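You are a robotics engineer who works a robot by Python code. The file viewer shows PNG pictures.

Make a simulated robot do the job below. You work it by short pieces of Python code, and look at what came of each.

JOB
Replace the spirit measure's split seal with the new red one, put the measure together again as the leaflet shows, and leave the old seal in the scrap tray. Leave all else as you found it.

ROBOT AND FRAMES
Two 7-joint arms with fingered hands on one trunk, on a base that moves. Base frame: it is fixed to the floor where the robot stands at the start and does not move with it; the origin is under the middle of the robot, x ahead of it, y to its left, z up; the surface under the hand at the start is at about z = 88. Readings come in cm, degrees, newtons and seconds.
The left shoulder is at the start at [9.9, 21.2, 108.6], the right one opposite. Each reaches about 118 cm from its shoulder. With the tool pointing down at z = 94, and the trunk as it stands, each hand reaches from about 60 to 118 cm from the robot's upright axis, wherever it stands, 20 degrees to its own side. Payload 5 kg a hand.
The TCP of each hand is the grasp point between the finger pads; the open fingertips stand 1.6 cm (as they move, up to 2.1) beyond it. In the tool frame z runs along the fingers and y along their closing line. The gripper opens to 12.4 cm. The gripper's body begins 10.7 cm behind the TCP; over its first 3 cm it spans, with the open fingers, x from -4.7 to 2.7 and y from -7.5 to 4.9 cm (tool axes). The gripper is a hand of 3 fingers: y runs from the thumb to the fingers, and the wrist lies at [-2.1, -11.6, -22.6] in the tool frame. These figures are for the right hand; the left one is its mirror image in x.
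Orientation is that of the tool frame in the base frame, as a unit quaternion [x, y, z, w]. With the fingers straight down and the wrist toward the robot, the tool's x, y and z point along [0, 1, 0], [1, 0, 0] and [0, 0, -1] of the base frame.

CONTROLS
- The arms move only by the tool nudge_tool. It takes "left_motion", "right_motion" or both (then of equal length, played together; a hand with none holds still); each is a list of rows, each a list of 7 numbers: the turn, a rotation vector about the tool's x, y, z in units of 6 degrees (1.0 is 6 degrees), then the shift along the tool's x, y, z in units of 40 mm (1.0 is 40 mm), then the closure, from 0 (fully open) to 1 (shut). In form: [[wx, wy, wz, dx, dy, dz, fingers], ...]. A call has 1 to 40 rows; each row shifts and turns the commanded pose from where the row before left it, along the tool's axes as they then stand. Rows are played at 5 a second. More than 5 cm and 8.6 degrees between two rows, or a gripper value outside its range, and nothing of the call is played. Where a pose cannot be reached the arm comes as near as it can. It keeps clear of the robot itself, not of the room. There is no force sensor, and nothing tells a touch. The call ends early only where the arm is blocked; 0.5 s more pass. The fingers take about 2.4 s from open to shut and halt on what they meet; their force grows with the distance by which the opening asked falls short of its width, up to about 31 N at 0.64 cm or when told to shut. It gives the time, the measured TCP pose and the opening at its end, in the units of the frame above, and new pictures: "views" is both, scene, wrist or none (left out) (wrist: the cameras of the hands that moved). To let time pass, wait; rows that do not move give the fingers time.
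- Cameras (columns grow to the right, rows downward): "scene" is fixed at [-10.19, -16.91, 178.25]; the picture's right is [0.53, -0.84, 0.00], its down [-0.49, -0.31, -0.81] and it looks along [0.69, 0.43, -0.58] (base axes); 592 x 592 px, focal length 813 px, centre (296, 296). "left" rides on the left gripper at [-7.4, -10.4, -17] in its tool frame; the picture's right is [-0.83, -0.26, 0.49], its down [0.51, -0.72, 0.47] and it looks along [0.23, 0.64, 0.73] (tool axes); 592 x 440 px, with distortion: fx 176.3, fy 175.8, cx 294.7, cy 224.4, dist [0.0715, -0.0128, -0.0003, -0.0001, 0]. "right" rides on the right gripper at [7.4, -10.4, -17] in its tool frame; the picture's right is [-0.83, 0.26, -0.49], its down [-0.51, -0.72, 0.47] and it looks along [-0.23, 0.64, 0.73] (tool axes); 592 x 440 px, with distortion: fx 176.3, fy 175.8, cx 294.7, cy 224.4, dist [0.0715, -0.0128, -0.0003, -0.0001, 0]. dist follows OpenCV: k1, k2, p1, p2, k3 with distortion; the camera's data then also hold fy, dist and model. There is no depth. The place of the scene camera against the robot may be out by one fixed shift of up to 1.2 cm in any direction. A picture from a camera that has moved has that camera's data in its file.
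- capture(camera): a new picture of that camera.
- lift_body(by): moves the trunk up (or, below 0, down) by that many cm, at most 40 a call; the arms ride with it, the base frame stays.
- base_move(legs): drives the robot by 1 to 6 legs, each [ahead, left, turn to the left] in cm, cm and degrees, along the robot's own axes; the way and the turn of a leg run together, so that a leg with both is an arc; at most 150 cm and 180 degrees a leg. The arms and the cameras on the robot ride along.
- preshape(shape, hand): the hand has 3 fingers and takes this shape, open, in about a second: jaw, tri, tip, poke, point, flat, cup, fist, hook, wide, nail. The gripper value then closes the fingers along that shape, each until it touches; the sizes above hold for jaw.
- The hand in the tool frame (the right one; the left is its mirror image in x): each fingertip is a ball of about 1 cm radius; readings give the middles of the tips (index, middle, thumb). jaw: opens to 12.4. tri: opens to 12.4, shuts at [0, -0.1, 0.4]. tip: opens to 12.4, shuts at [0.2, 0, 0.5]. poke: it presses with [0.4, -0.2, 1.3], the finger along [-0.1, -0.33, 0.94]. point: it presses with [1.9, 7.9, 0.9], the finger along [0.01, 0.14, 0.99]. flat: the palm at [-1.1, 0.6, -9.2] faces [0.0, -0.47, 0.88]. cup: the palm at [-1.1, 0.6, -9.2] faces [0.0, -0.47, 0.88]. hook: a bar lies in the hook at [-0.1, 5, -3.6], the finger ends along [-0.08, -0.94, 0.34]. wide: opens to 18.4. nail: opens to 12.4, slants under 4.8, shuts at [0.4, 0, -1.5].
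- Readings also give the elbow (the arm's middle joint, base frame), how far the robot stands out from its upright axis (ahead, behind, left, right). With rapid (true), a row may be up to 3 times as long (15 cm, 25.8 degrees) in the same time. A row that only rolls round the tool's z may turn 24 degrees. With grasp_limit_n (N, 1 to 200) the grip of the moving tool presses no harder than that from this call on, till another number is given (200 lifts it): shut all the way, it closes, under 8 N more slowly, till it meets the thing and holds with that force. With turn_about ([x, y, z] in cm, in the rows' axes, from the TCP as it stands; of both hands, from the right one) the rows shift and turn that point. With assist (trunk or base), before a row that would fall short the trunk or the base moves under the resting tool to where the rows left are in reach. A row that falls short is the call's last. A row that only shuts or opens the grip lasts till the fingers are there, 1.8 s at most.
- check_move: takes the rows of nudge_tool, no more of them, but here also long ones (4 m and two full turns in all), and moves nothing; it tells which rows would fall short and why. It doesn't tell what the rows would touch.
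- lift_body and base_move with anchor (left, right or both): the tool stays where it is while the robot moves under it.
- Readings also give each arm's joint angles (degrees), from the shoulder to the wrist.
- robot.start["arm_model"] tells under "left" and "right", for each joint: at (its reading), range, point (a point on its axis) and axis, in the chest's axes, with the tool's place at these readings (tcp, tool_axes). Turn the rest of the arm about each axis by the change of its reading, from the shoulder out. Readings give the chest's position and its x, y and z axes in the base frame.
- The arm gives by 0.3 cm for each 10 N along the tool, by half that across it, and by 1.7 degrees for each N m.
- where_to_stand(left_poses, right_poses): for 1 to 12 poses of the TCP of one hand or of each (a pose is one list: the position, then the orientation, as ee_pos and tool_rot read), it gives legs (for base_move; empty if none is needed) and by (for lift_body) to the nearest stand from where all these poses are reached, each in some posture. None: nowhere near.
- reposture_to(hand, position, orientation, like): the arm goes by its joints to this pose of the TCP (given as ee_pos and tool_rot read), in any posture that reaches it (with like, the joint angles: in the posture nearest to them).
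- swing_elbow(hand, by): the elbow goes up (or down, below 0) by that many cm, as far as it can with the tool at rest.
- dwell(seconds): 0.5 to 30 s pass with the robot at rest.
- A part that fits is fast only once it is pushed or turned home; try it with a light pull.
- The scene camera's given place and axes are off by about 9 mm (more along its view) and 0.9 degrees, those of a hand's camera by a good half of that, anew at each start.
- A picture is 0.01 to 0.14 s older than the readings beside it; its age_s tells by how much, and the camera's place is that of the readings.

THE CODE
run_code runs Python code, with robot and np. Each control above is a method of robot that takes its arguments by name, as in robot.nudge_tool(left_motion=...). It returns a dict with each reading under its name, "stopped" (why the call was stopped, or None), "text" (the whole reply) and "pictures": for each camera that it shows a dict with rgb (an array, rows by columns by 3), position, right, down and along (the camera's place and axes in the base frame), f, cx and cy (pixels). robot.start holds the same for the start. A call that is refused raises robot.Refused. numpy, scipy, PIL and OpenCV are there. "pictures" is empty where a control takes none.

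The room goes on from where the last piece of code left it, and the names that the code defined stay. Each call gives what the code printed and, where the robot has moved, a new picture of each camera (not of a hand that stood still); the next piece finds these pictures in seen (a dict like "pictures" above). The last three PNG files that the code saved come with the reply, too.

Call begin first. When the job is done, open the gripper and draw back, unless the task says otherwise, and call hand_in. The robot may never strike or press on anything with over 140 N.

Request:
begin()

```text
The code runs in /workdir/runs/start0.
clock: 0.0
left_ee_pos: [55.8, 62.27, 118.67]
left_tool_rot: [0.707, 0.707, 0.0, 0.0]
left_gripper_width: 12.36
left_shape: jaw
left_fingertips: [[-0.9, 7.15, 0.35], [1.56, 7.12, 0.55], [-0.01, -7.19, 0.2]]
left_joint angles: [41.4, 89.5, 38.5, 101.0, 90.9, -96.8, 10.9]
left_elbow: [12.21, 68.73, 110.81]
right_ee_pos: [80.21, 3.94, 109.14]
right_tool_rot: [0.707, 0.707, 0.0, 0.0]
right_gripper_width: 12.37
right_shape: jaw
right_fingertips: [[0.91, 7.19, 0.29], [-1.65, 7.24, 0.5], [-0.01, -7.2, 0.21]]
right_joint angles: [115.5, 12.6, -45.5, 95.5, 41.0, -115.2, 52.1]
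right_elbow: [56.42, -28.87, 102.39]
trunk travel left (down, up): [-27.5, 28.8]
robot x, y, heading: [-0.21, 0.2, -0.1]
stands out: [89.8, 29.7, 76.5, 37.8]
chest position: [8.27, 0.03, 109.77]
chest axes: [[0.8074, 0.0, -0.59], [0.0, 1.0, 0.0], [0.59, 0.0, 0.8074]]
at 0 s; pictures: scene, right, left
```

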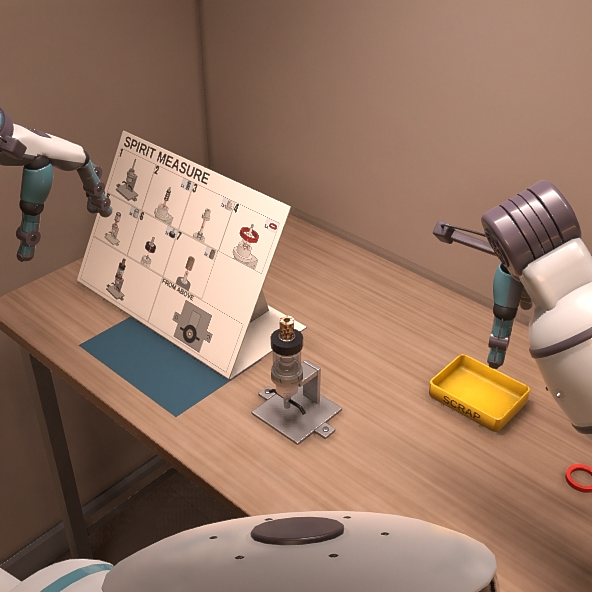

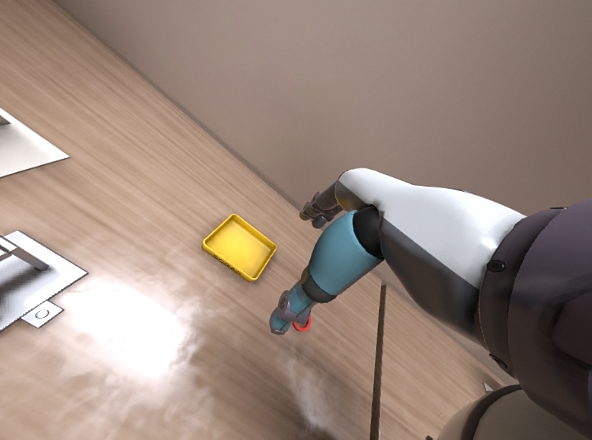

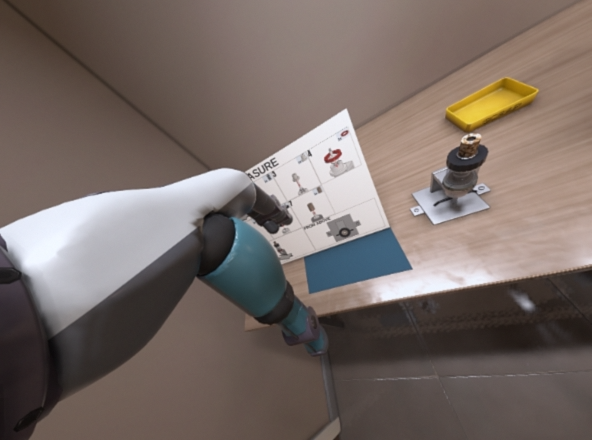

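```python
from PIL import Image
import cv2, os
print(robot.start.keys())
P=robot.start['pictures']
for k,v in P.items():
    print(k,{a:b for a,b in v.items() if a!='rgb'})
im=Image.fromarray(P['scene']['rgb'])
im.crop((70,120,310,390)).resize((1200,1350),Image.LANCZOS).save('a.png')
im.crop((235,300,365,460)).resize((1040,1280),Image.LANCZOS).save('b.png')
print(robot.start['arm_model'])
print(robot.start['text'])
```

```text
dict_keys(['stopped', 'text', 'clock', 'left_ee_pos', 'left_tool_rot', 'left_gripper_width', 'left_shape', 'left_fingertips', 'left_joint angles', 'left_elbow', 'right_ee_pos', 'right_tool_rot', 'right_gripper_width', 'right_shape', 'right_fingertips', 'right_joint angles', 'right_elbow', 'trunk travel left (down, up)', 'robot x, y, heading', 'stands out', 'chest position', 'chest axes', 'pictures', 'arm_model'])
scene {'position': array([-10.19, -16.91, 178.25]), 'right': array([ 0.5348, -0.8449,  0.    ]), 'down': array([-0.4917, -0.3112, -0.8132]), 'along': array([ 0.6871,  0.435 , -0.5819]), 'f': 813.3, 'cx': 296.0, 'cy': 296.0, 'age_s': 0.032}
right {'position': array([ 69.85,  11.43, 126.19]), 'right': array([ 0.2612, -0.8299,  0.4929]), 'down': array([-0.7228, -0.5067, -0.47  ]), 'along': array([ 0.6399, -0.2335, -0.7322]), 'f': 176.3, 'cx': 294.7, 'cy': 224.4, 'fy': 175.8, 'dist': array([ 0.0715, -0.0128, -0.0003, -0.0001,  0.    ]), 'model': 'radial', 'age_s': 0.052}
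left {'position': array([ 45.51,  54.83, 135.85]), 'right': array([-0.2621, -0.83  , -0.4926]), 'down': array([-0.7218,  0.5073, -0.4707]), 'along': array([ 0.6406,  0.2322, -0.732 ]), 'f': 176.3, 'cx': 294.7, 'cy': 224.4, 'fy': 175.8, 'dist': array([ 0.0715, -0.0128, -0.0003, -0.0001,  0.    ]), 'model': 'radial', 'age_s': 0.019}
{'left': {'at': [41.43, 89.53, 38.55, 101.03, 90.9, -96.77, 10.86], 'range': [[-66.0, 170.0], [-23.0, 147.0], [-147.0, 147.0], [2.0, 144.0], [-164.0, 164.0], [-115.0, 115.0], [-172.0, 172.0]], 'point': [[2.0, 12.79, 0.0], [2.0, 21.17, 0.0], [2.08, 35.52, -0.09], [2.88, 69.03, 3.24], [5.42, 69.92, 17.57], [10.52, 64.33, 46.63], [15.79, 64.33, 45.04]], 'axis': [[0.0, -1.0, 0.0], [0.7498, 0.0, 0.6617], [-0.0054, -1.0, 0.0062], [0.9847, -0.0064, -0.174], [-0.1698, 0.1863, -0.9677], [-0.0542, -0.9822, -0.1796], [-0.9571, -0.0002, 0.2897]], 'slides': [False, False, False, False, False, False, False], 'tcp': [33.18, 62.2, 35.26], 'tool_axes': [[-0.0004, 1.0, -0.0007], [0.8074, 0.0007, 0.59], [0.59, -0.0003, -0.8074]]}, 'right': {'at': [115.51, 12.62, -45.54, 95.55, 41.0, -115.17, 52.12], 'range': [[-66.0, 170.0], [-23.0, 147.0], [-147.0, 147.0], [2.0, 144.0], [-164.0, 164.0], [-115.0, 115.0], [-172.0, 172.0]], 'point': [[2.0, -12.8, 0.0], [2.0, -21.17, 0.0], [14.64, -24.31, 6.03], [43.56, -29.12, 22.62], [43.18, -19.57, 33.62], [35.81, 1.88, 53.3], [41.08, 1.88, 51.71]], 'axis': [[0.0, -1.0, 0.0], [0.4306, 0.0, -0.9025], [0.8807, -0.2185, 0.4202], [-0.4455, -0.6836, 0.5782], [-0.2454, 0.7143, 0.6554], [0.2288, -0.6143, 0.7552], [0.957, -0.0003, -0.2902]], 'slides': [False, False, False, False, False, False, False], 'tcp': [58.46, 4.01, 41.92], 'tool_axes': [[0.0005, 1.0, 0.0004], [0.8077, -0.0006, 0.5896], [0.5896, 0.0, -0.8077]]}}
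clock: 0.0
left_ee_pos: [55.8, 62.27, 118.67]
left_tool_rot: [0.707, 0.707, 0.0, 0.0]
left_gripper_width: 12.36
left_shape: jaw
left_fingertips: [[-0.9, 7.15, 0.35], [1.56, 7.12, 0.55], [-0.01, -7.19, 0.2]]
left_joint angles: [41.4, 89.5, 38.5, 101.0, 90.9, -96.8, 10.9]
left_elbow: [12.21, 68.73, 110.81]
right_ee_pos: [80.21, 3.94, 109.14]
right_tool_rot: [0.707, 0.707, 0.0, 0.0]
right_gripper_width: 12.37
right_shape: jaw
right_fingertips: [[0.91, 7.19, 0.29], [-1.65, 7.24, 0.5], [-0.01, -7.2, 0.21]]
right_joint angles: [115.5, 12.6, -45.5, 95.5, 41.0, -115.2, 52.1]
right_elbow: [56.42, -28.87, 102.39]
trunk travel left (down, up): [-27.5, 28.8]
robot x, y, heading: [-0.21, 0.2, -0.1]
stands out: [89.8, 29.7, 76.5, 37.8]
chest position: [8.27, 0.03, 109.77]
chest axes: [[0.8074, 0.0, -0.59], [0.0, 1.0, 0.0], [0.59, 0.0, 0.8074]]
at 0 s; pictures: a.png, b.png
```

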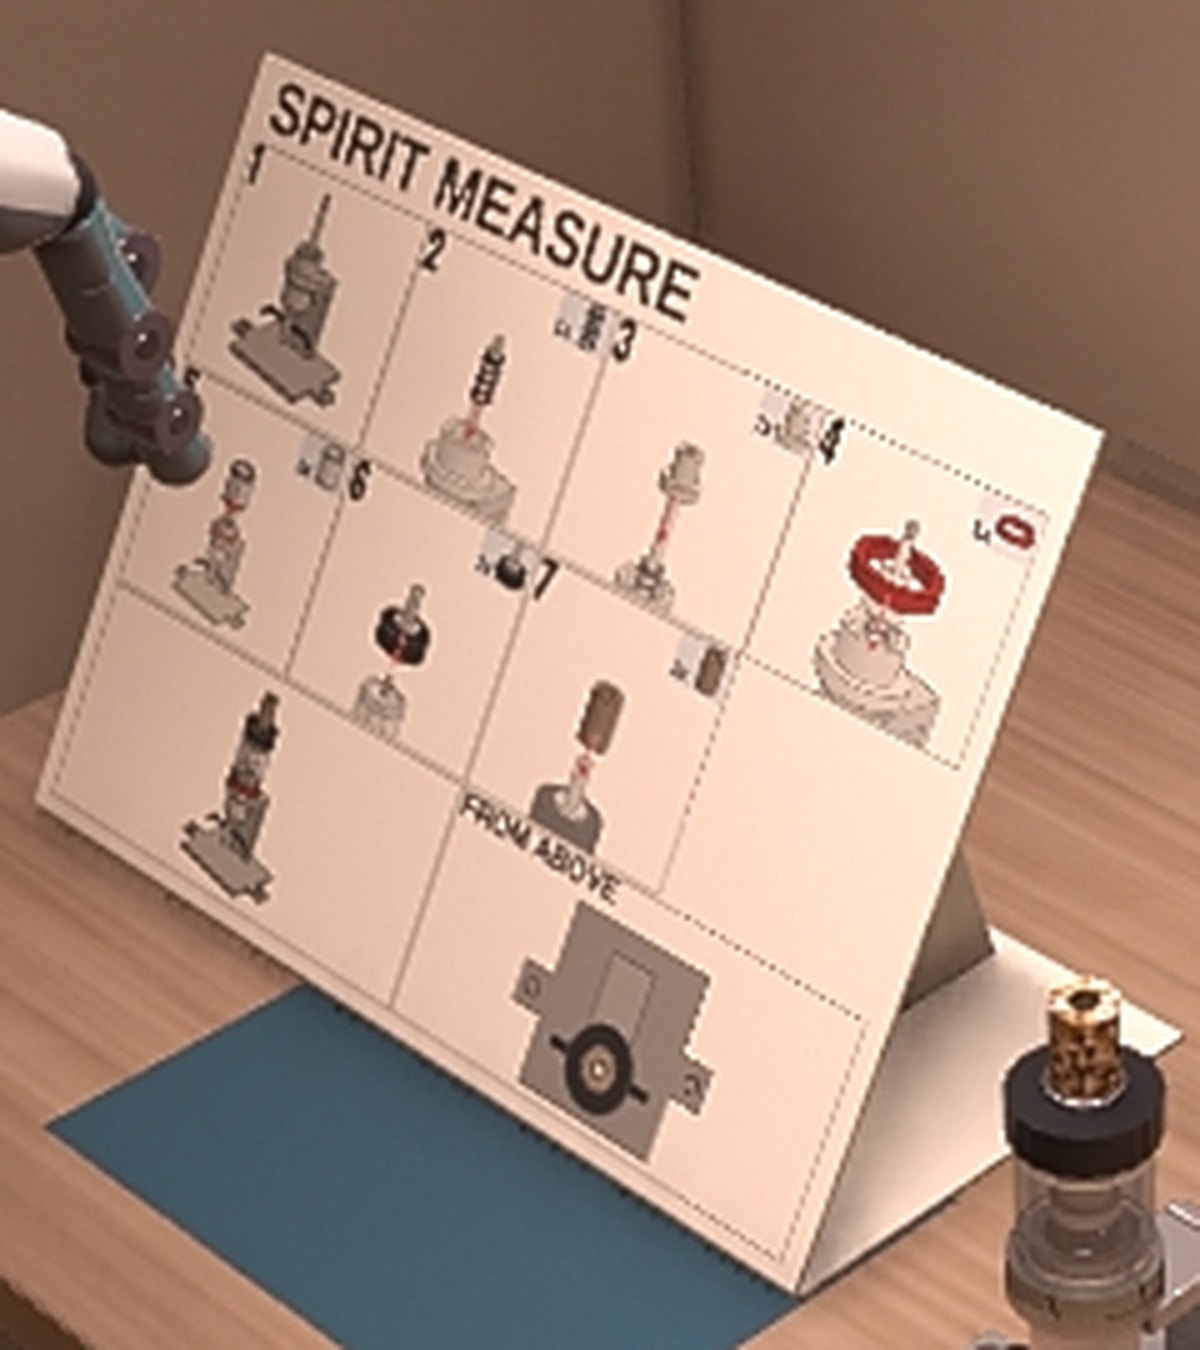

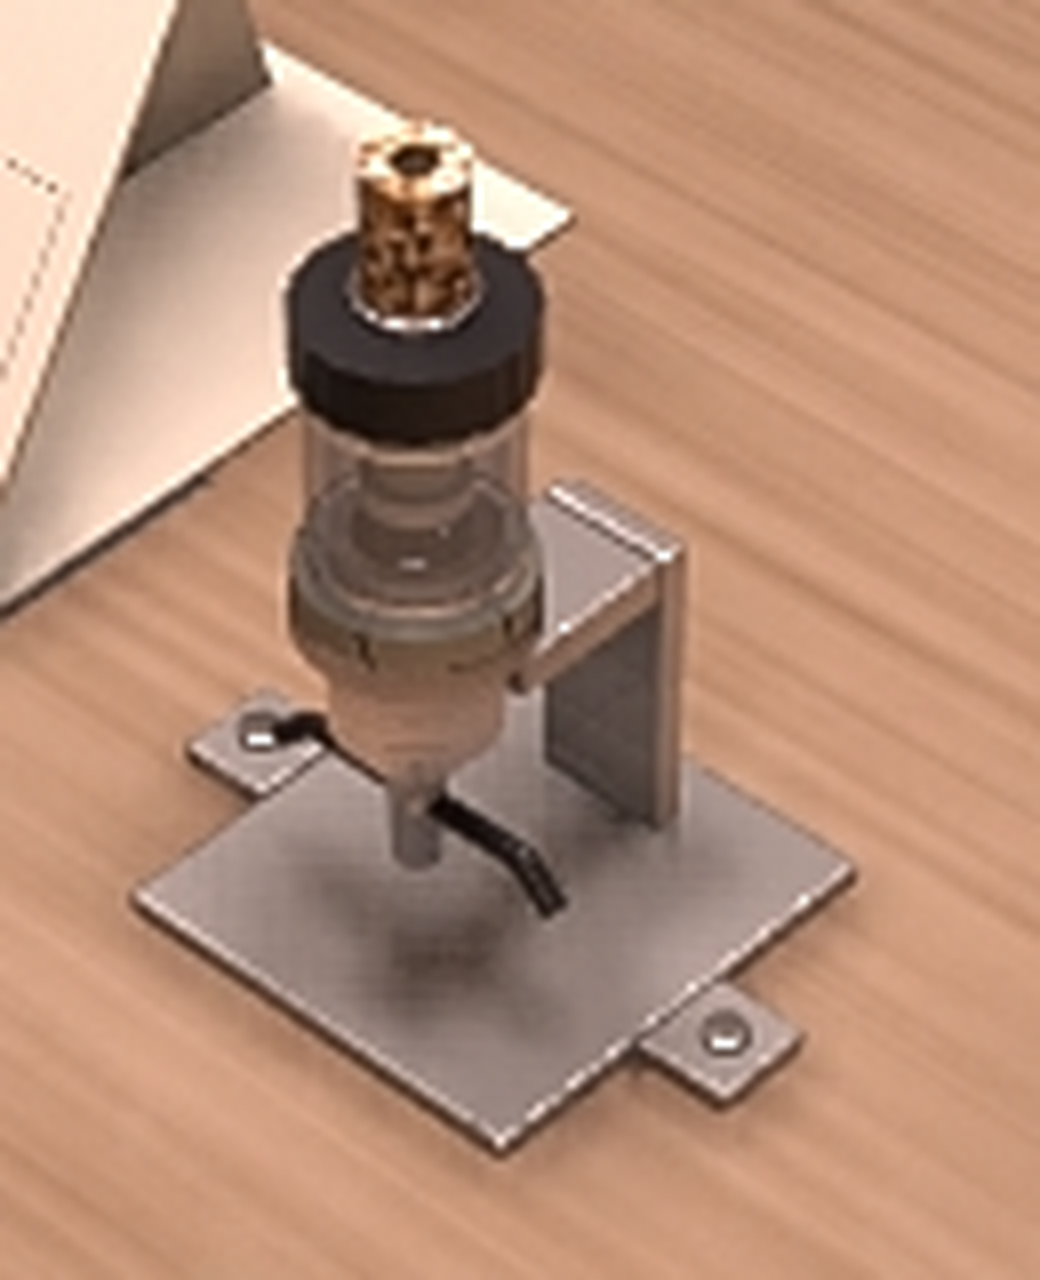

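```python
from scipy.spatial.transform import Rotation as Rot
import time
def ray(p,u,v):
    if 'dist' in p:
        K=np.array([[p['f'],0,p['cx']],[0,p['fy'],p['cy']],[0,0,1]])
        x,y=cv2.undistortPointsIter(np.array([[[u,v]]],float),K,np.array(p['dist']),None,None,(3,100,1e-9))[0,0]
    else:
        x,y=(u-p['cx'])/p['f'],(v-p['cy'])/p['f']
    d=x*np.array(p['right'])+y*np.array(p['down'])+np.array(p['along'])
    return np.array(p['position'],float),d/np.linalg.norm(d)
def onz(p,u,v,z):
    o,d=ray(p,u,v); return o+d*(z-o[2])/d[2]
def proj(p,X):
    X=np.atleast_2d(X)-np.array(p['position'])
    z=X@np.array(p['along']); x=X@np.array(p['right'])/z; y=X@np.array(p['down'])/z
    if 'dist' in p:
        k1,k2,p1,p2,k3=p['dist']; r2=x*x+y*y; s=1+k1*r2+k2*r2**2+k3*r2**3
        x,y=x*s+2*p1*x*y+p2*(r2+2*x*x), y*s+p1*(r2+2*y*y)+2*p2*x*y
        return np.stack([p['cx']+p['f']*x,p['cy']+p['fy']*y],1)
    return np.stack([p['cx']+p['f']*x,p['cy']+p['f']*y],1)
def tri(obs):
    A=np.zeros((3,3));b=np.zeros(3)
    for p,u,v in obs:
        o,d=ray(p,u,v);M=np.eye(3)-np.outer(d,d);A+=M;b+=M@o
    X=np.linalg.solve(A,b)
    return X,[np.round(proj(p,X)[0]-[u,v],1) for p,u,v in obs]
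def crop(p,box,s,name):
    im=Image.fromarray(p['rgb']).crop(box); im.resize((im.width*s,im.height*s),Image.BICUBIC).save(name)
S0=P['scene'];L0=P['left'];R0=P['right']
np.set_printoptions(precision=2,suppress=True,linewidth=160)
print('cork top',tri([(S0,286.7,320),(L0,471,138)]))
print('screw R',tri([(S0,325.6,429.5),(L0,482,189),(R0,42,314)]))
print('screw L',tri([(S0,267.5,391.5),(L0,416,211)]))
for n,(u,v) in dict(screwR=(325.6,429.5),screwL=(267.5,391.5),red=(581,478),tray=(480,392),mat1=(80,344),mat2=(177,415),mat3=(230,378),mat4=(130,317),leafBL=(78,280),leafBR=(230,379),edge1=(0,320),edge2=(240,513),edge3=(0,298)).items():
    print(n,onz(S0,u,v,88))
print('leaf TR',tri([(S0,290.5,206),(L0,346,109)]))
print('leaf BR',tri([(S0,230,379),(L0,389,228)]))
print('red',onz(R0,302,322,88))
```

```text
cork top (array([ 65.94,  32.98, 108.75]), [array([-0.9,  1.3]), array([-0.4, -1.4])])
screw R (array([67.87, 26.33, 88.77]), [array([4.4, 3.2]), array([-6. , -1.8]), array([-14.4,   7.8])])
screw L (array([68.83, 38.71, 90.24]), [array([-1.2,  1.1]), array([-0.2, -1. ])])
screwR [68.77 27.64 88.  ]
screwL [71.16 40.12 88.  ]
red [80.13 -8.72 88.  ]
tray [89.67 10.66 88.  ]
mat1 [63.75 74.93 88.  ]
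mat2 [58.94 49.16 88.  ]
mat3 [70.58 47.28 88.  ]
mat4 [74.42 72.82 88.  ]
leafBL [78.07 89.56 88.  ]
leafBR [70.37 47.13 88.  ]
edge1 [61.   92.32 88.  ]
edge2 [48.45 29.42 88.  ]
edge3 [65.74 97.74 88.  ]
leaf TR (array([ 82.88,  43.14, 115.6 ]), [array([-0.7,  3.2]), array([-1.4, -2.3])])
leaf BR (array([68.29, 45.8 , 89.89]), [array([-1.5,  1.3]), array([-0.2, -1.2])])
red [ 79.99 -10.    88.  ]
at 0 s; pictures: none, as the robot has not moved
```

```python
ST=dict(robot.start)
GR={'left':0.0,'right':0.0}
def upd(r):
    global ST
    for k,v in r.items():
        if k!='pictures': ST[k]=v
    return r
def pose(h):
    return np.array(ST[h+'_ee_pos'],float),Rot.from_quat(ST[h+'_tool_rot'])
def mkrows(p0,R0,p1,R1,g0,g1,step=2.0,ang=6.0,nmin=1):
    rv=(R0.inv()*R1).as_rotvec()
    n=int(max(nmin,np.ceil(np.linalg.norm(p1-p0)/step),np.ceil(np.degrees(np.linalg.norm(rv))/ang)))
    rows=[];R=R0
    for i in range(n):
        d=R.inv().apply((p1-p0)/n)
        rows.append(list(np.degrees(rv/n)/6)+list(d/4)+[float(g0+(g1-g0)*(i+1)/n)])
        R=R*Rot.from_rotvec(rv/n)
    return [[float(x) for x in r] for r in rows]
def show(h):
    p,R=pose(h)
    print(h,'pos',p,'z',R.apply([0,0,1]).round(3),'y',R.apply([0,1,0]).round(3),'w',ST[h+'_gripper_width'],'J',ST[h+'_joint angles'],'el',ST[h+'_elbow'],'stop',ST.get('stopped'))
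def chk(h,p1,R1):
    p0,R0=pose(h)
    rows=mkrows(p0,R0,np.array(p1,float),R1,GR[h],GR[h],step=5,ang=8)
    r=robot.check_move(**{h+'_motion':rows[:40]}); print(r['text']); return r
def frame(z,y):
    z=np.array(z,float);z/=np.linalg.norm(z);y=np.array(y,float);y-=z*(y@z);y/=np.linalg.norm(y)
    return Rot.from_matrix(np.stack([np.cross(y,z),y,z],1))
def down(yaw=0):
    return frame([0,0,-1],[np.cos(np.radians(yaw)),np.sin(np.radians(yaw)),0])
CAM={'left':np.array([-7.4,-10.4,-17]),'right':np.array([7.4,-10.4,-17])}
print(L0['position'],pose('left'))
r=chk('left',[62,62,112],down(0))
print(r.keys())
```

```text
[ 45.51  54.83 135.85] (array([ 55.8 ,  62.27, 118.67]), Rotation.from_matrix(array([[ 0.,  1.,  0.],
                            [ 1.,  0.,  0.],
                            [ 0.,  0., -1.]])))
every row is in reach
left fingertips at the last pose, as now bent (base frame): [[69.2, 61.0, 111.6], [69.2, 63.5, 111.5], [54.9, 61.9, 111.8]]
dict_keys(['stopped', 'text', 'every row is in reach', 'left fingertips at the last pose, as now bent (base frame)', 'pictures'])
at 0 s; pictures: scene
```

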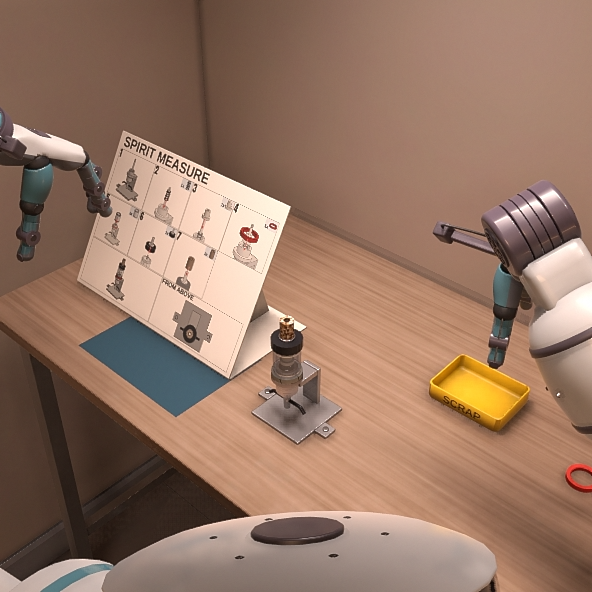

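```python
def mv(h,p1,R1=None,g=None,step=2.0,ang=6.0,views='none',nmin=1,**kw):
    p0,R0=pose(h)
    if R1 is None: R1=R0
    g1=GR[h] if g is None else g
    rows=mkrows(p0,R0,np.array(p1,float),R1,GR[h],g1,step,ang,nmin)
    r=None
    while rows:
        part,rows=rows[:40],rows[40:]
        a={h+'_motion':part}; a.update(kw)
        if views!='none' and not rows: a['views']=views
        r=upd(robot.nudge_tool(**a))
        GR[h]=part[-1][6]
        if r['stopped']: print('STOPPED',r['stopped']); break
    return r
def align(dt,dw,upt=(0,1,0),upw=(0,0,1)):
    return frame(dw,upw)*frame(dt,upt).inv()
n=np.array([-0.87,0.16,0.47]);n/=np.linalg.norm(n)
c=np.array([81,65,105.])
R=align([-0.3,0.4,0.87],-n)
cam=c+24*n
p=cam-R.apply(CAM['left'])
print(p,R.apply([0,0,1]),R.apply([0,1,0]))
for t in ([0,7.2,.4],[0,-7.2,.4]):
    q=p+R.apply(t);print(q,(q-c)@n)
chk('left',p,R)
```

```text
[ 78.79  78.15 112.05] [ 0.64  0.21 -0.74] [ 0.77 -0.14  0.62]
[ 84.59  77.22 116.24] 4.110500811433351
[ 73.51  79.26 107.27] 9.850731061265195
every row is in reach
left fingertips at the last pose, as now bent (base frame): [[84.6, 76.3, 116.0], [84.6, 78.8, 116.5], [73.4, 79.2, 107.4]]
at 0 s; pictures: scene
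```

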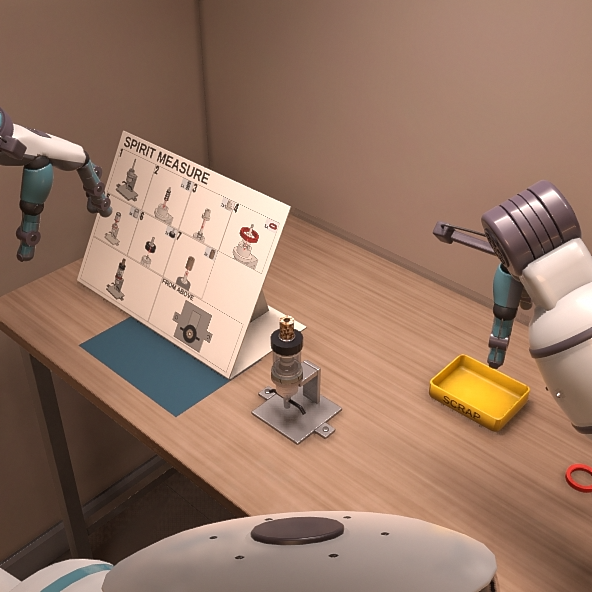

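```python
r=mv('left',p+4*n,R,g=0.85,views='both',nmin=14)
show('left')
L1=r['pictures']['left']
crop(L1,(230,60,592,400),4,'a.png')
```

```text
left pos [ 75.31  78.75 114.09] z [ 0.64  0.21 -0.74] y [ 0.77 -0.14  0.62] w 2.07 J [42.6, 81.8, 23.2, 86.1, 83.1, -41.4, -19.3] el [13.56, 68.65, 103.5] stop None
at 3 s; pictures: scene, left, a.png
```

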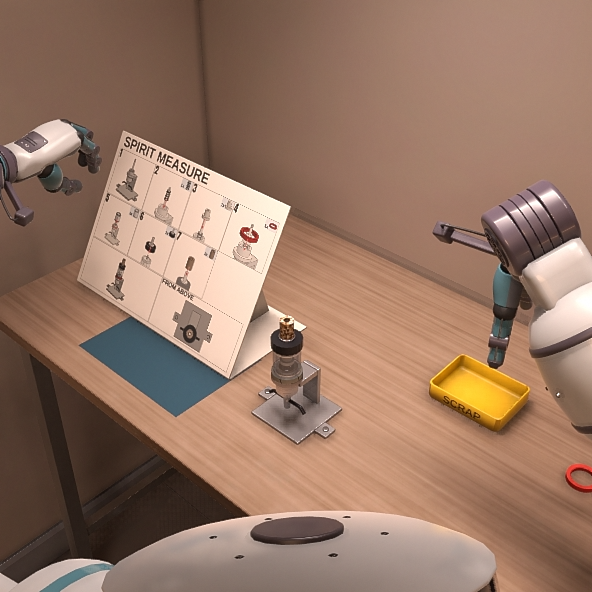

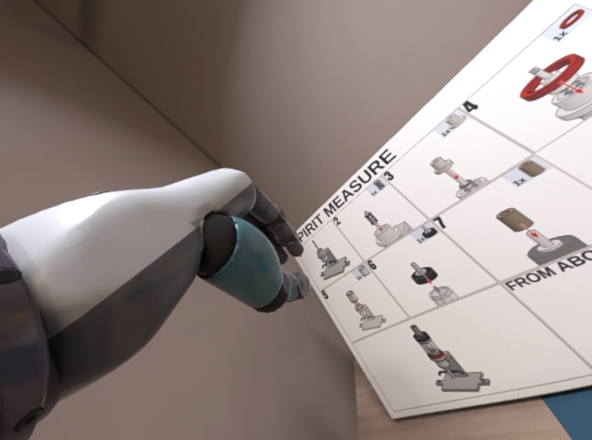

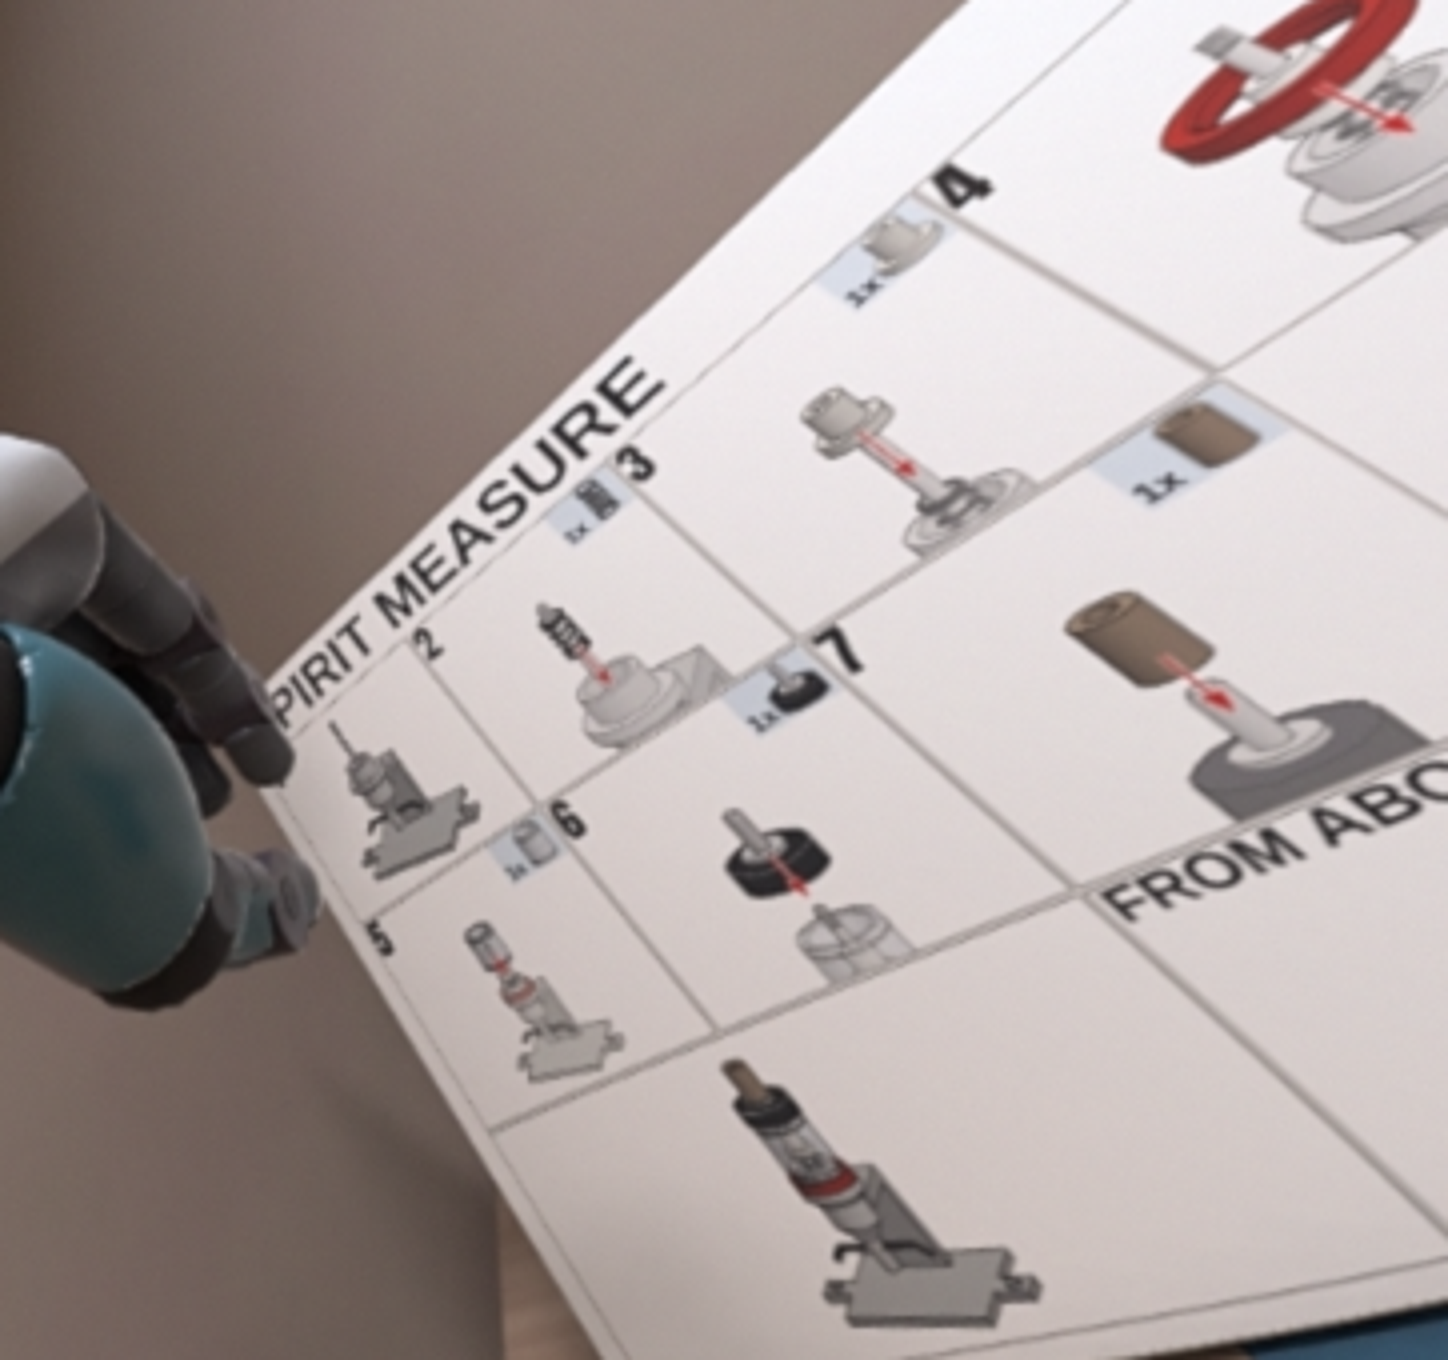

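```python
def virt(p,target,half=8.0,N=1000,up=(0,0,1),name=None):
    o=np.array(p['position'],float);a=np.array(target,float)-o;D=np.linalg.norm(a);a/=D
    rt=np.cross(a,up);rt/=np.linalg.norm(rt);dn=np.cross(a,rt)
    f=N/2*D/half
    uu,vv=np.meshgrid(np.arange(N),np.arange(N))
    X=o+a+((uu-N/2)/f)[...,None]*rt+((vv-N/2)/f)[...,None]*dn
    m=proj(p,X.reshape(-1,3)).reshape(N,N,2).astype(np.float32)
    img=cv2.remap(p['rgb'],m[...,0],m[...,1],cv2.INTER_CUBIC)
    q=dict(rgb=img,position=o,right=rt,down=dn,along=a,f=f,cx=N/2,cy=N/2)
    if name: Image.fromarray(img).save(name)
    return q
virt(L1,[82,55,107],12,name='a.png')
u=np.array([0.18,0.98,0])
r=mv('left',p+2*n+11*u+np.array([0,0,-1]),R,views='wrist')
L2=r['pictures']['left']
virt(L2,[82,72,105],16,1300,name='b.png')
show('left')
```

```text
left pos [ 79.15  89.3  111.89] z [ 0.64  0.21 -0.74] y [ 0.77 -0.14  0.62] w 1.65 J [11.9, 99.9, 27.1, 62.6, 140.0, -26.1, -59.1] el [16.53, 68.13, 116.76] stop None
at 5 s; pictures: scene, left, a.png, b.png
```

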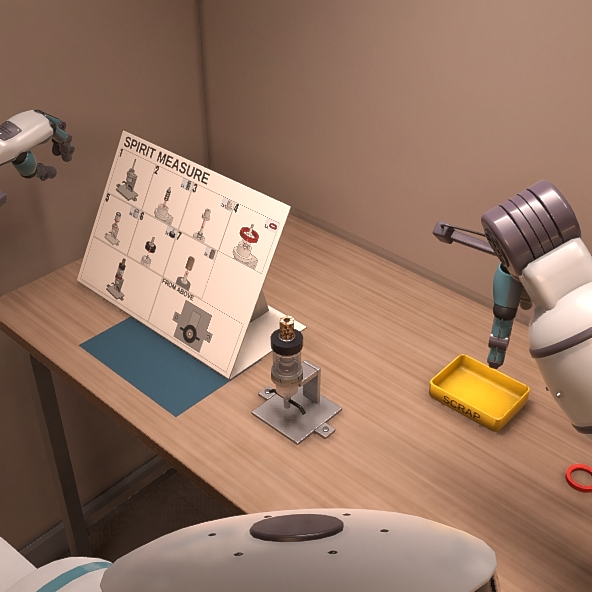

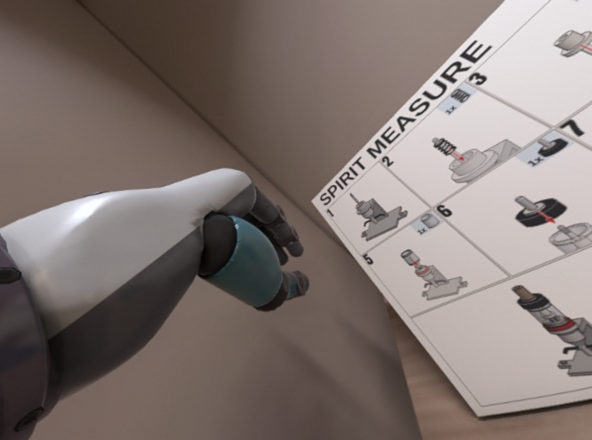

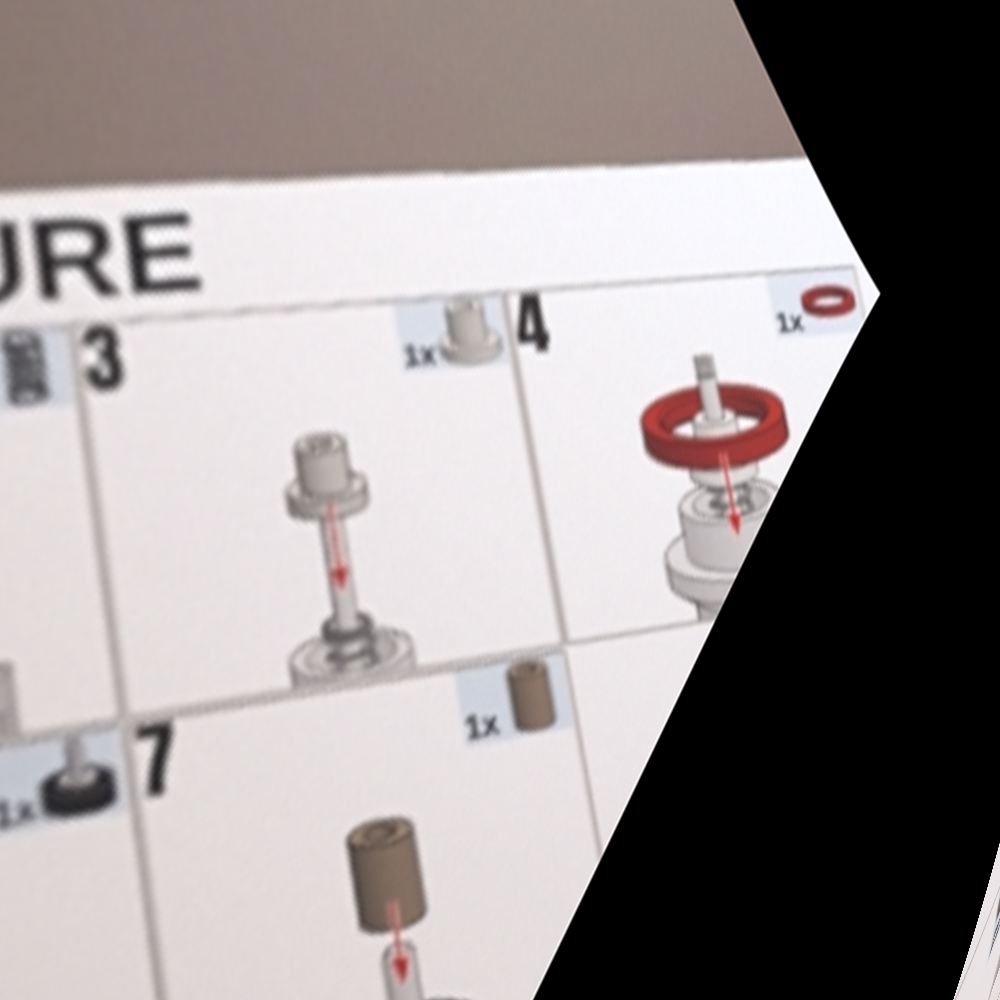

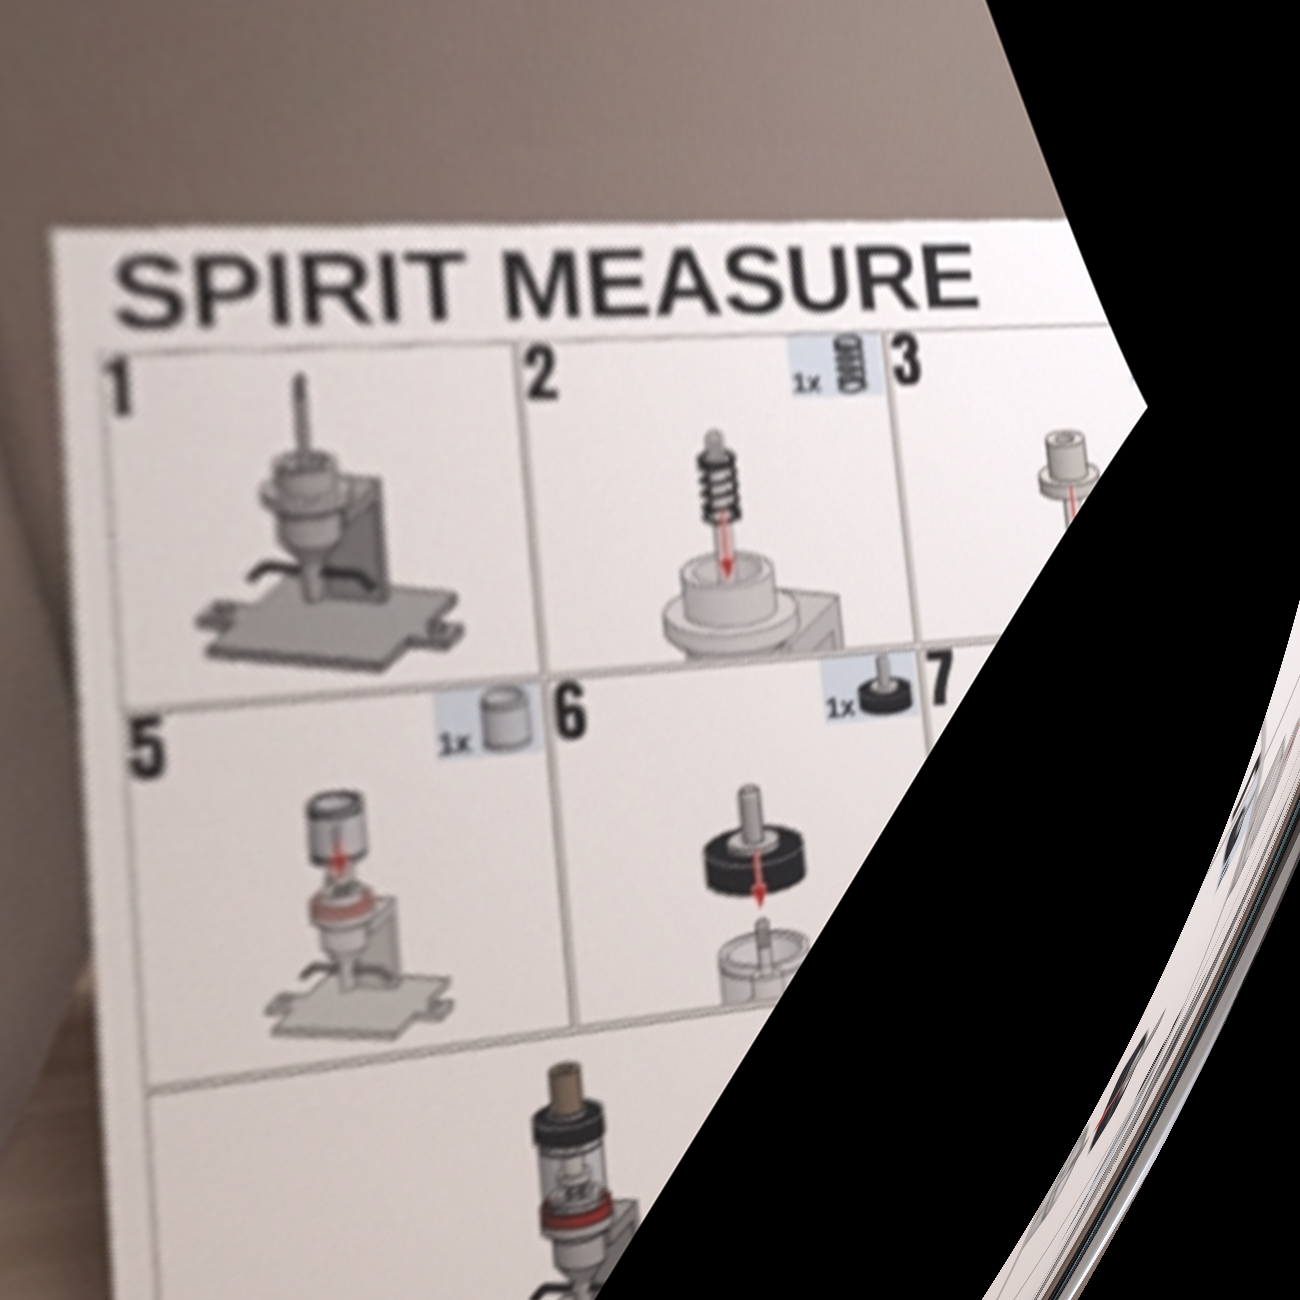

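```python
r=mv('left',p+2*n+17*u+np.array([-1.5,0,-3.5]),R,views='wrist')
L3=r['pictures']['left']
virt(L3,[81,79,105],10,1100,name='a.png')
show('left')
r=mv('left',p+3*n-6*u+np.array([0,0,0]),R,views='wrist')
L4=r['pictures']['left']
virt(L4,[82,52,107],9,1100,name='b.png')
virt(L1,[77,74,95],8,900,name='c.png')
show('left')
```

```text
left pos [ 78.37  94.92 109.41] z [ 0.64  0.22 -0.73] y [ 0.77 -0.14  0.63] w 1.65 J [-10.1, 100.2, 47.5, 50.9, 151.2, -31.4, -73.2] el [19.42, 67.68, 115.21] stop None
left pos [ 75.07  72.99 113.45] z [ 0.64  0.21 -0.74] y [ 0.77 -0.14  0.62] w 1.65 J [13.7, 83.8, 45.8, 95.5, 76.0, -36.8, -5.7] el [11.08, 69.16, 105.69] stop None
at 9 s; pictures: scene, left, a.png, b.png, c.png
```

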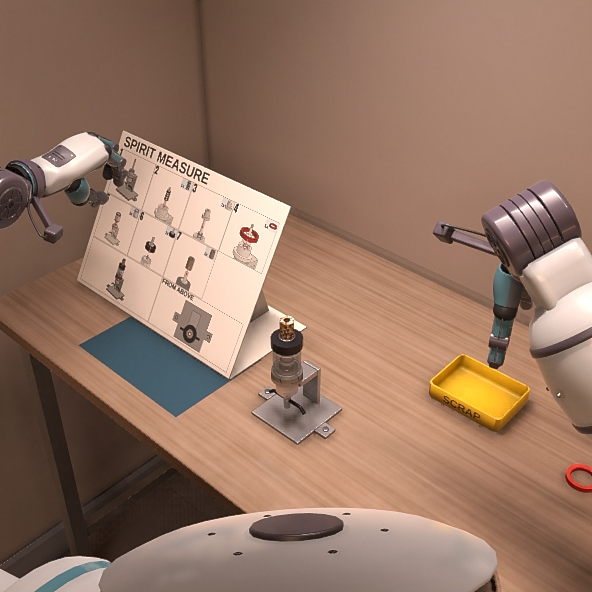

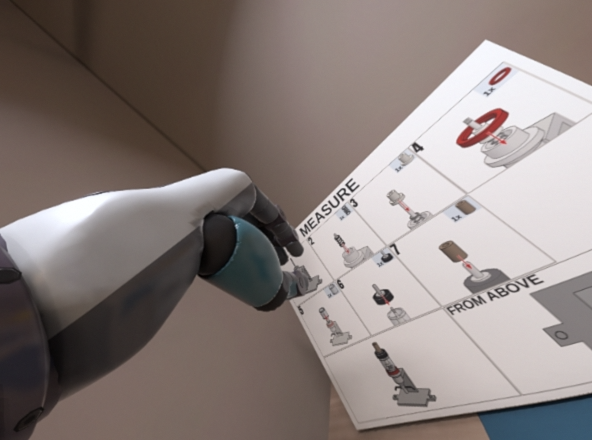

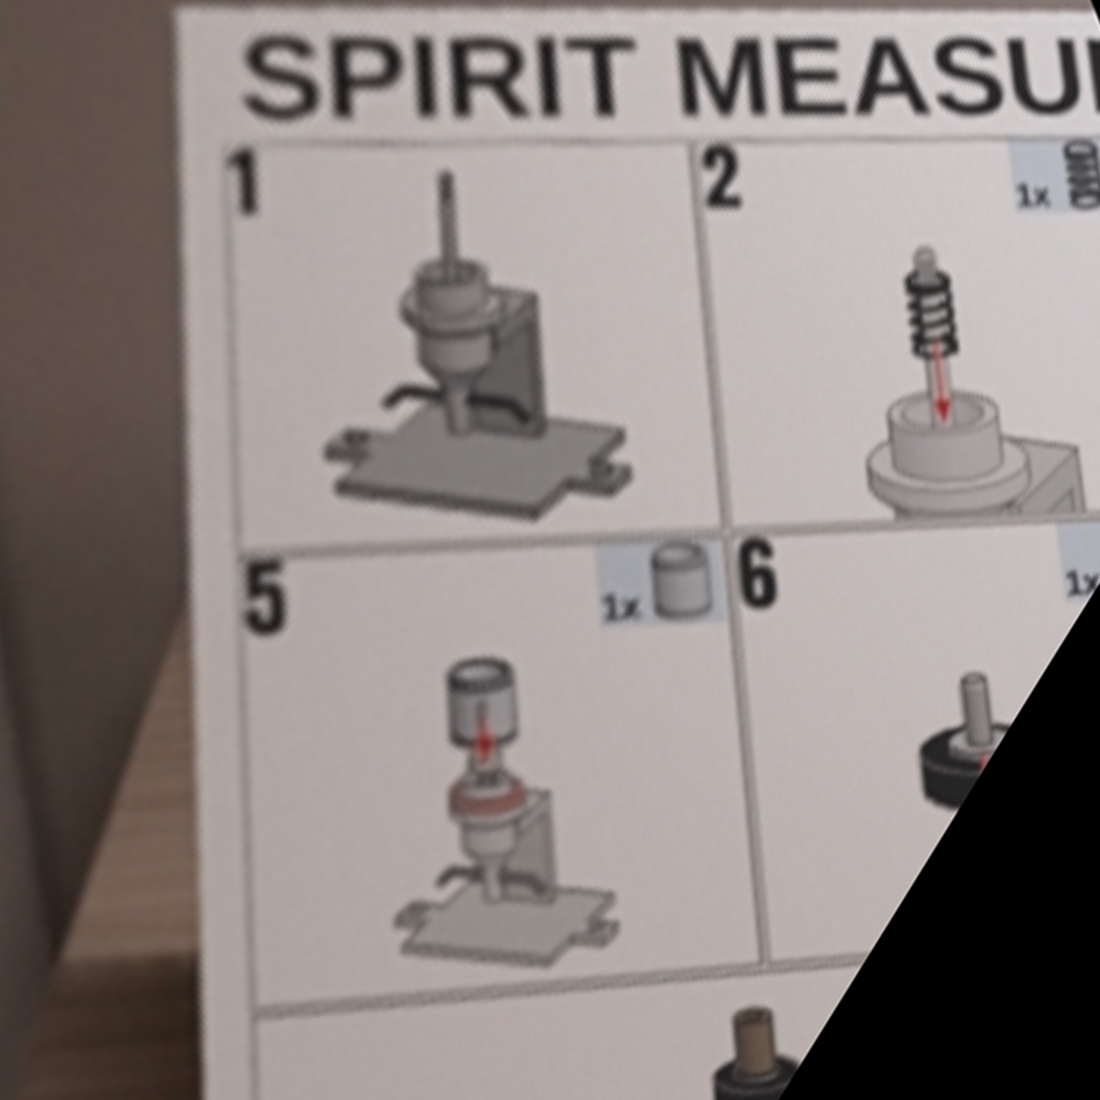

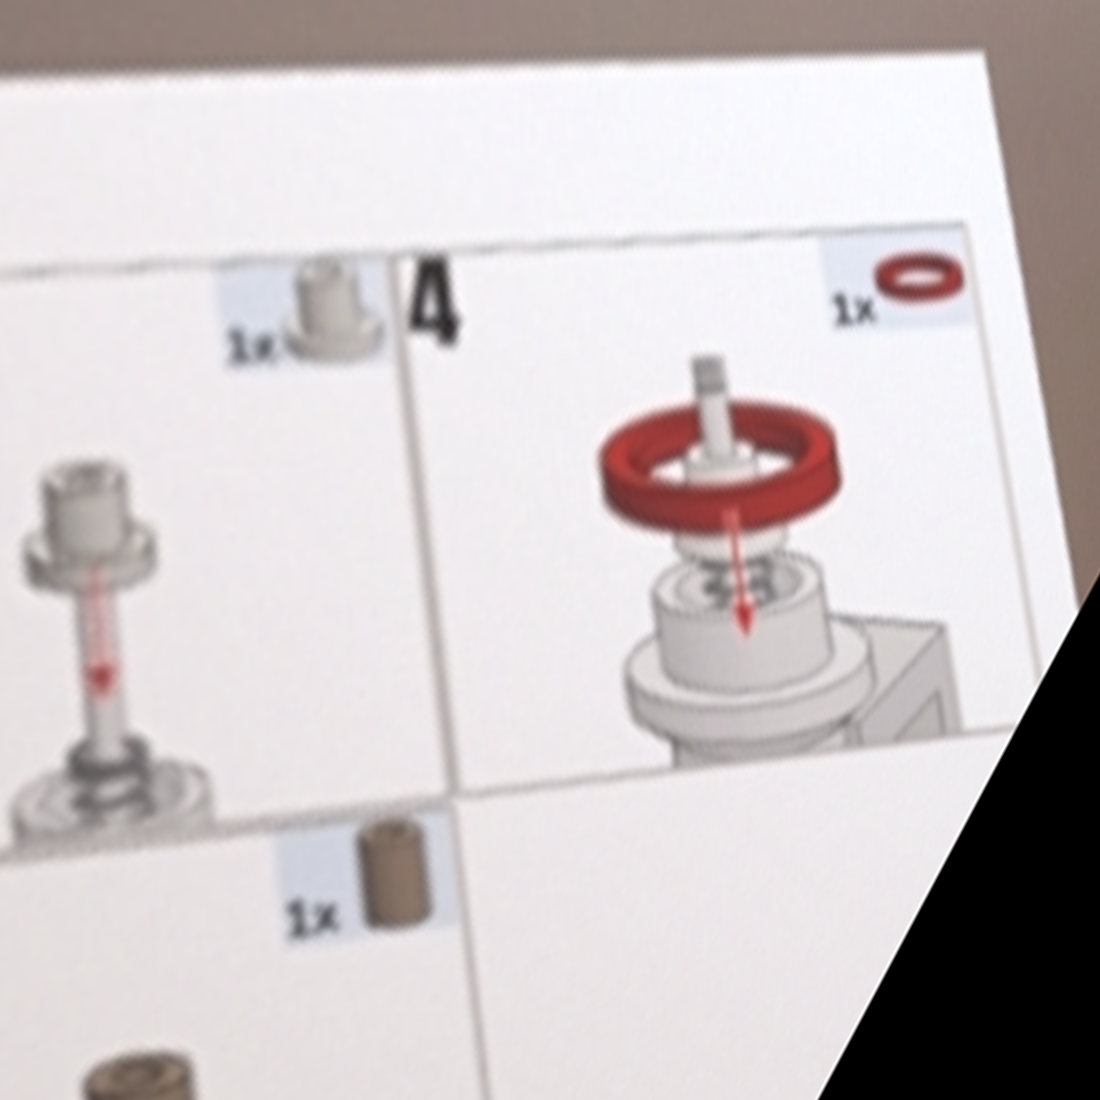

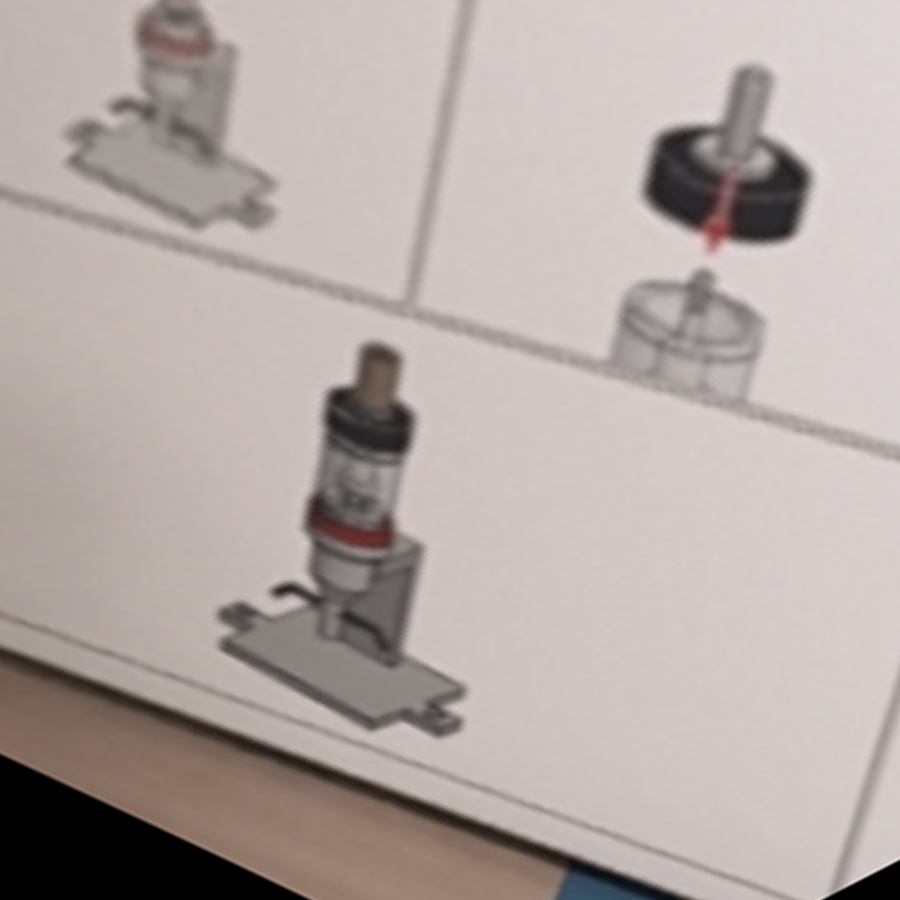

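```python
def lookpose(h,cam,target,dt=None,upw=(0,0,1)):
    if dt is None: dt=[-0.3,0.4,0.87] if h=='left' else [0.3,0.4,0.87]
    cam=np.array(cam,float)
    R=align(dt,np.array(target)-cam,upw=upw)
    return cam-R.apply(CAM[h]),R
VIEWS=[]
def snap(h,tag=''):
    q=robot.capture(camera=h); upd({k:v for k,v in q.items() if k not in('stopped',)})
    pic=q['pictures'][h]; pic=dict(pic); pic['h']=h; pic['tag']=tag
    if h!='scene': pic['tcp']=pose(h)
    VIEWS.append(pic); return pic
p1,R1=lookpose('left',[47,36,110],[66,33,102])
print(p1,R1.apply([0,0,1]),R1.apply([0,1,0]),'wrist',p1+R1.apply([2.1,-11.6,-22.6]))
mv('left',[63,68,117],R)
chk('left',p1,R1)
```

```text
[ 65.71  45.74 107.38] [ 0.7   0.22 -0.68] [ 0.71 -0.11  0.69] wrist [ 41.51  44.11 115.21]
every row is in reach
left fingertips at the last pose, as now bent (base frame): [[67.4, 45.1, 108.2], [67.2, 47.3, 108.7], [64.5, 46.3, 105.7]]
at 11 s; pictures: scene, left
```

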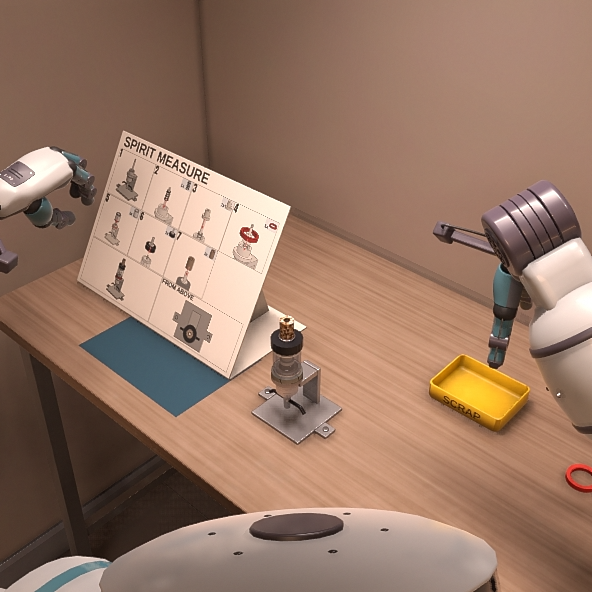

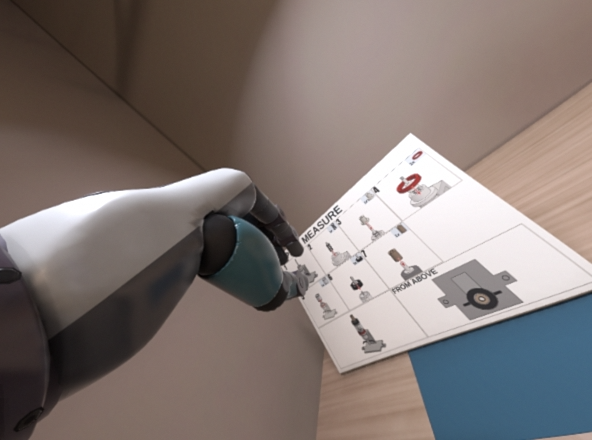

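```python
v=snap('left','leaf5')
mv('left',p1,R1); show('left')
v=snap('left','m1')
virt(v,[66,33,100],12,1200,name='a.png')
print(robot.capture(camera='left').keys())
```

```text
left pos [ 65.5   45.98 107.37] z [ 0.7   0.21 -0.68] y [ 0.71 -0.11  0.69] w 1.65 J [16.5, 72.6, 39.2, 138.2, 32.2, -55.1, 39.4] el [8.28, 67.47, 96.57] stop None
dict_keys(['stopped', 'text', 'taken', 'pictures'])
at 14 s; pictures: scene, left, a.png
```

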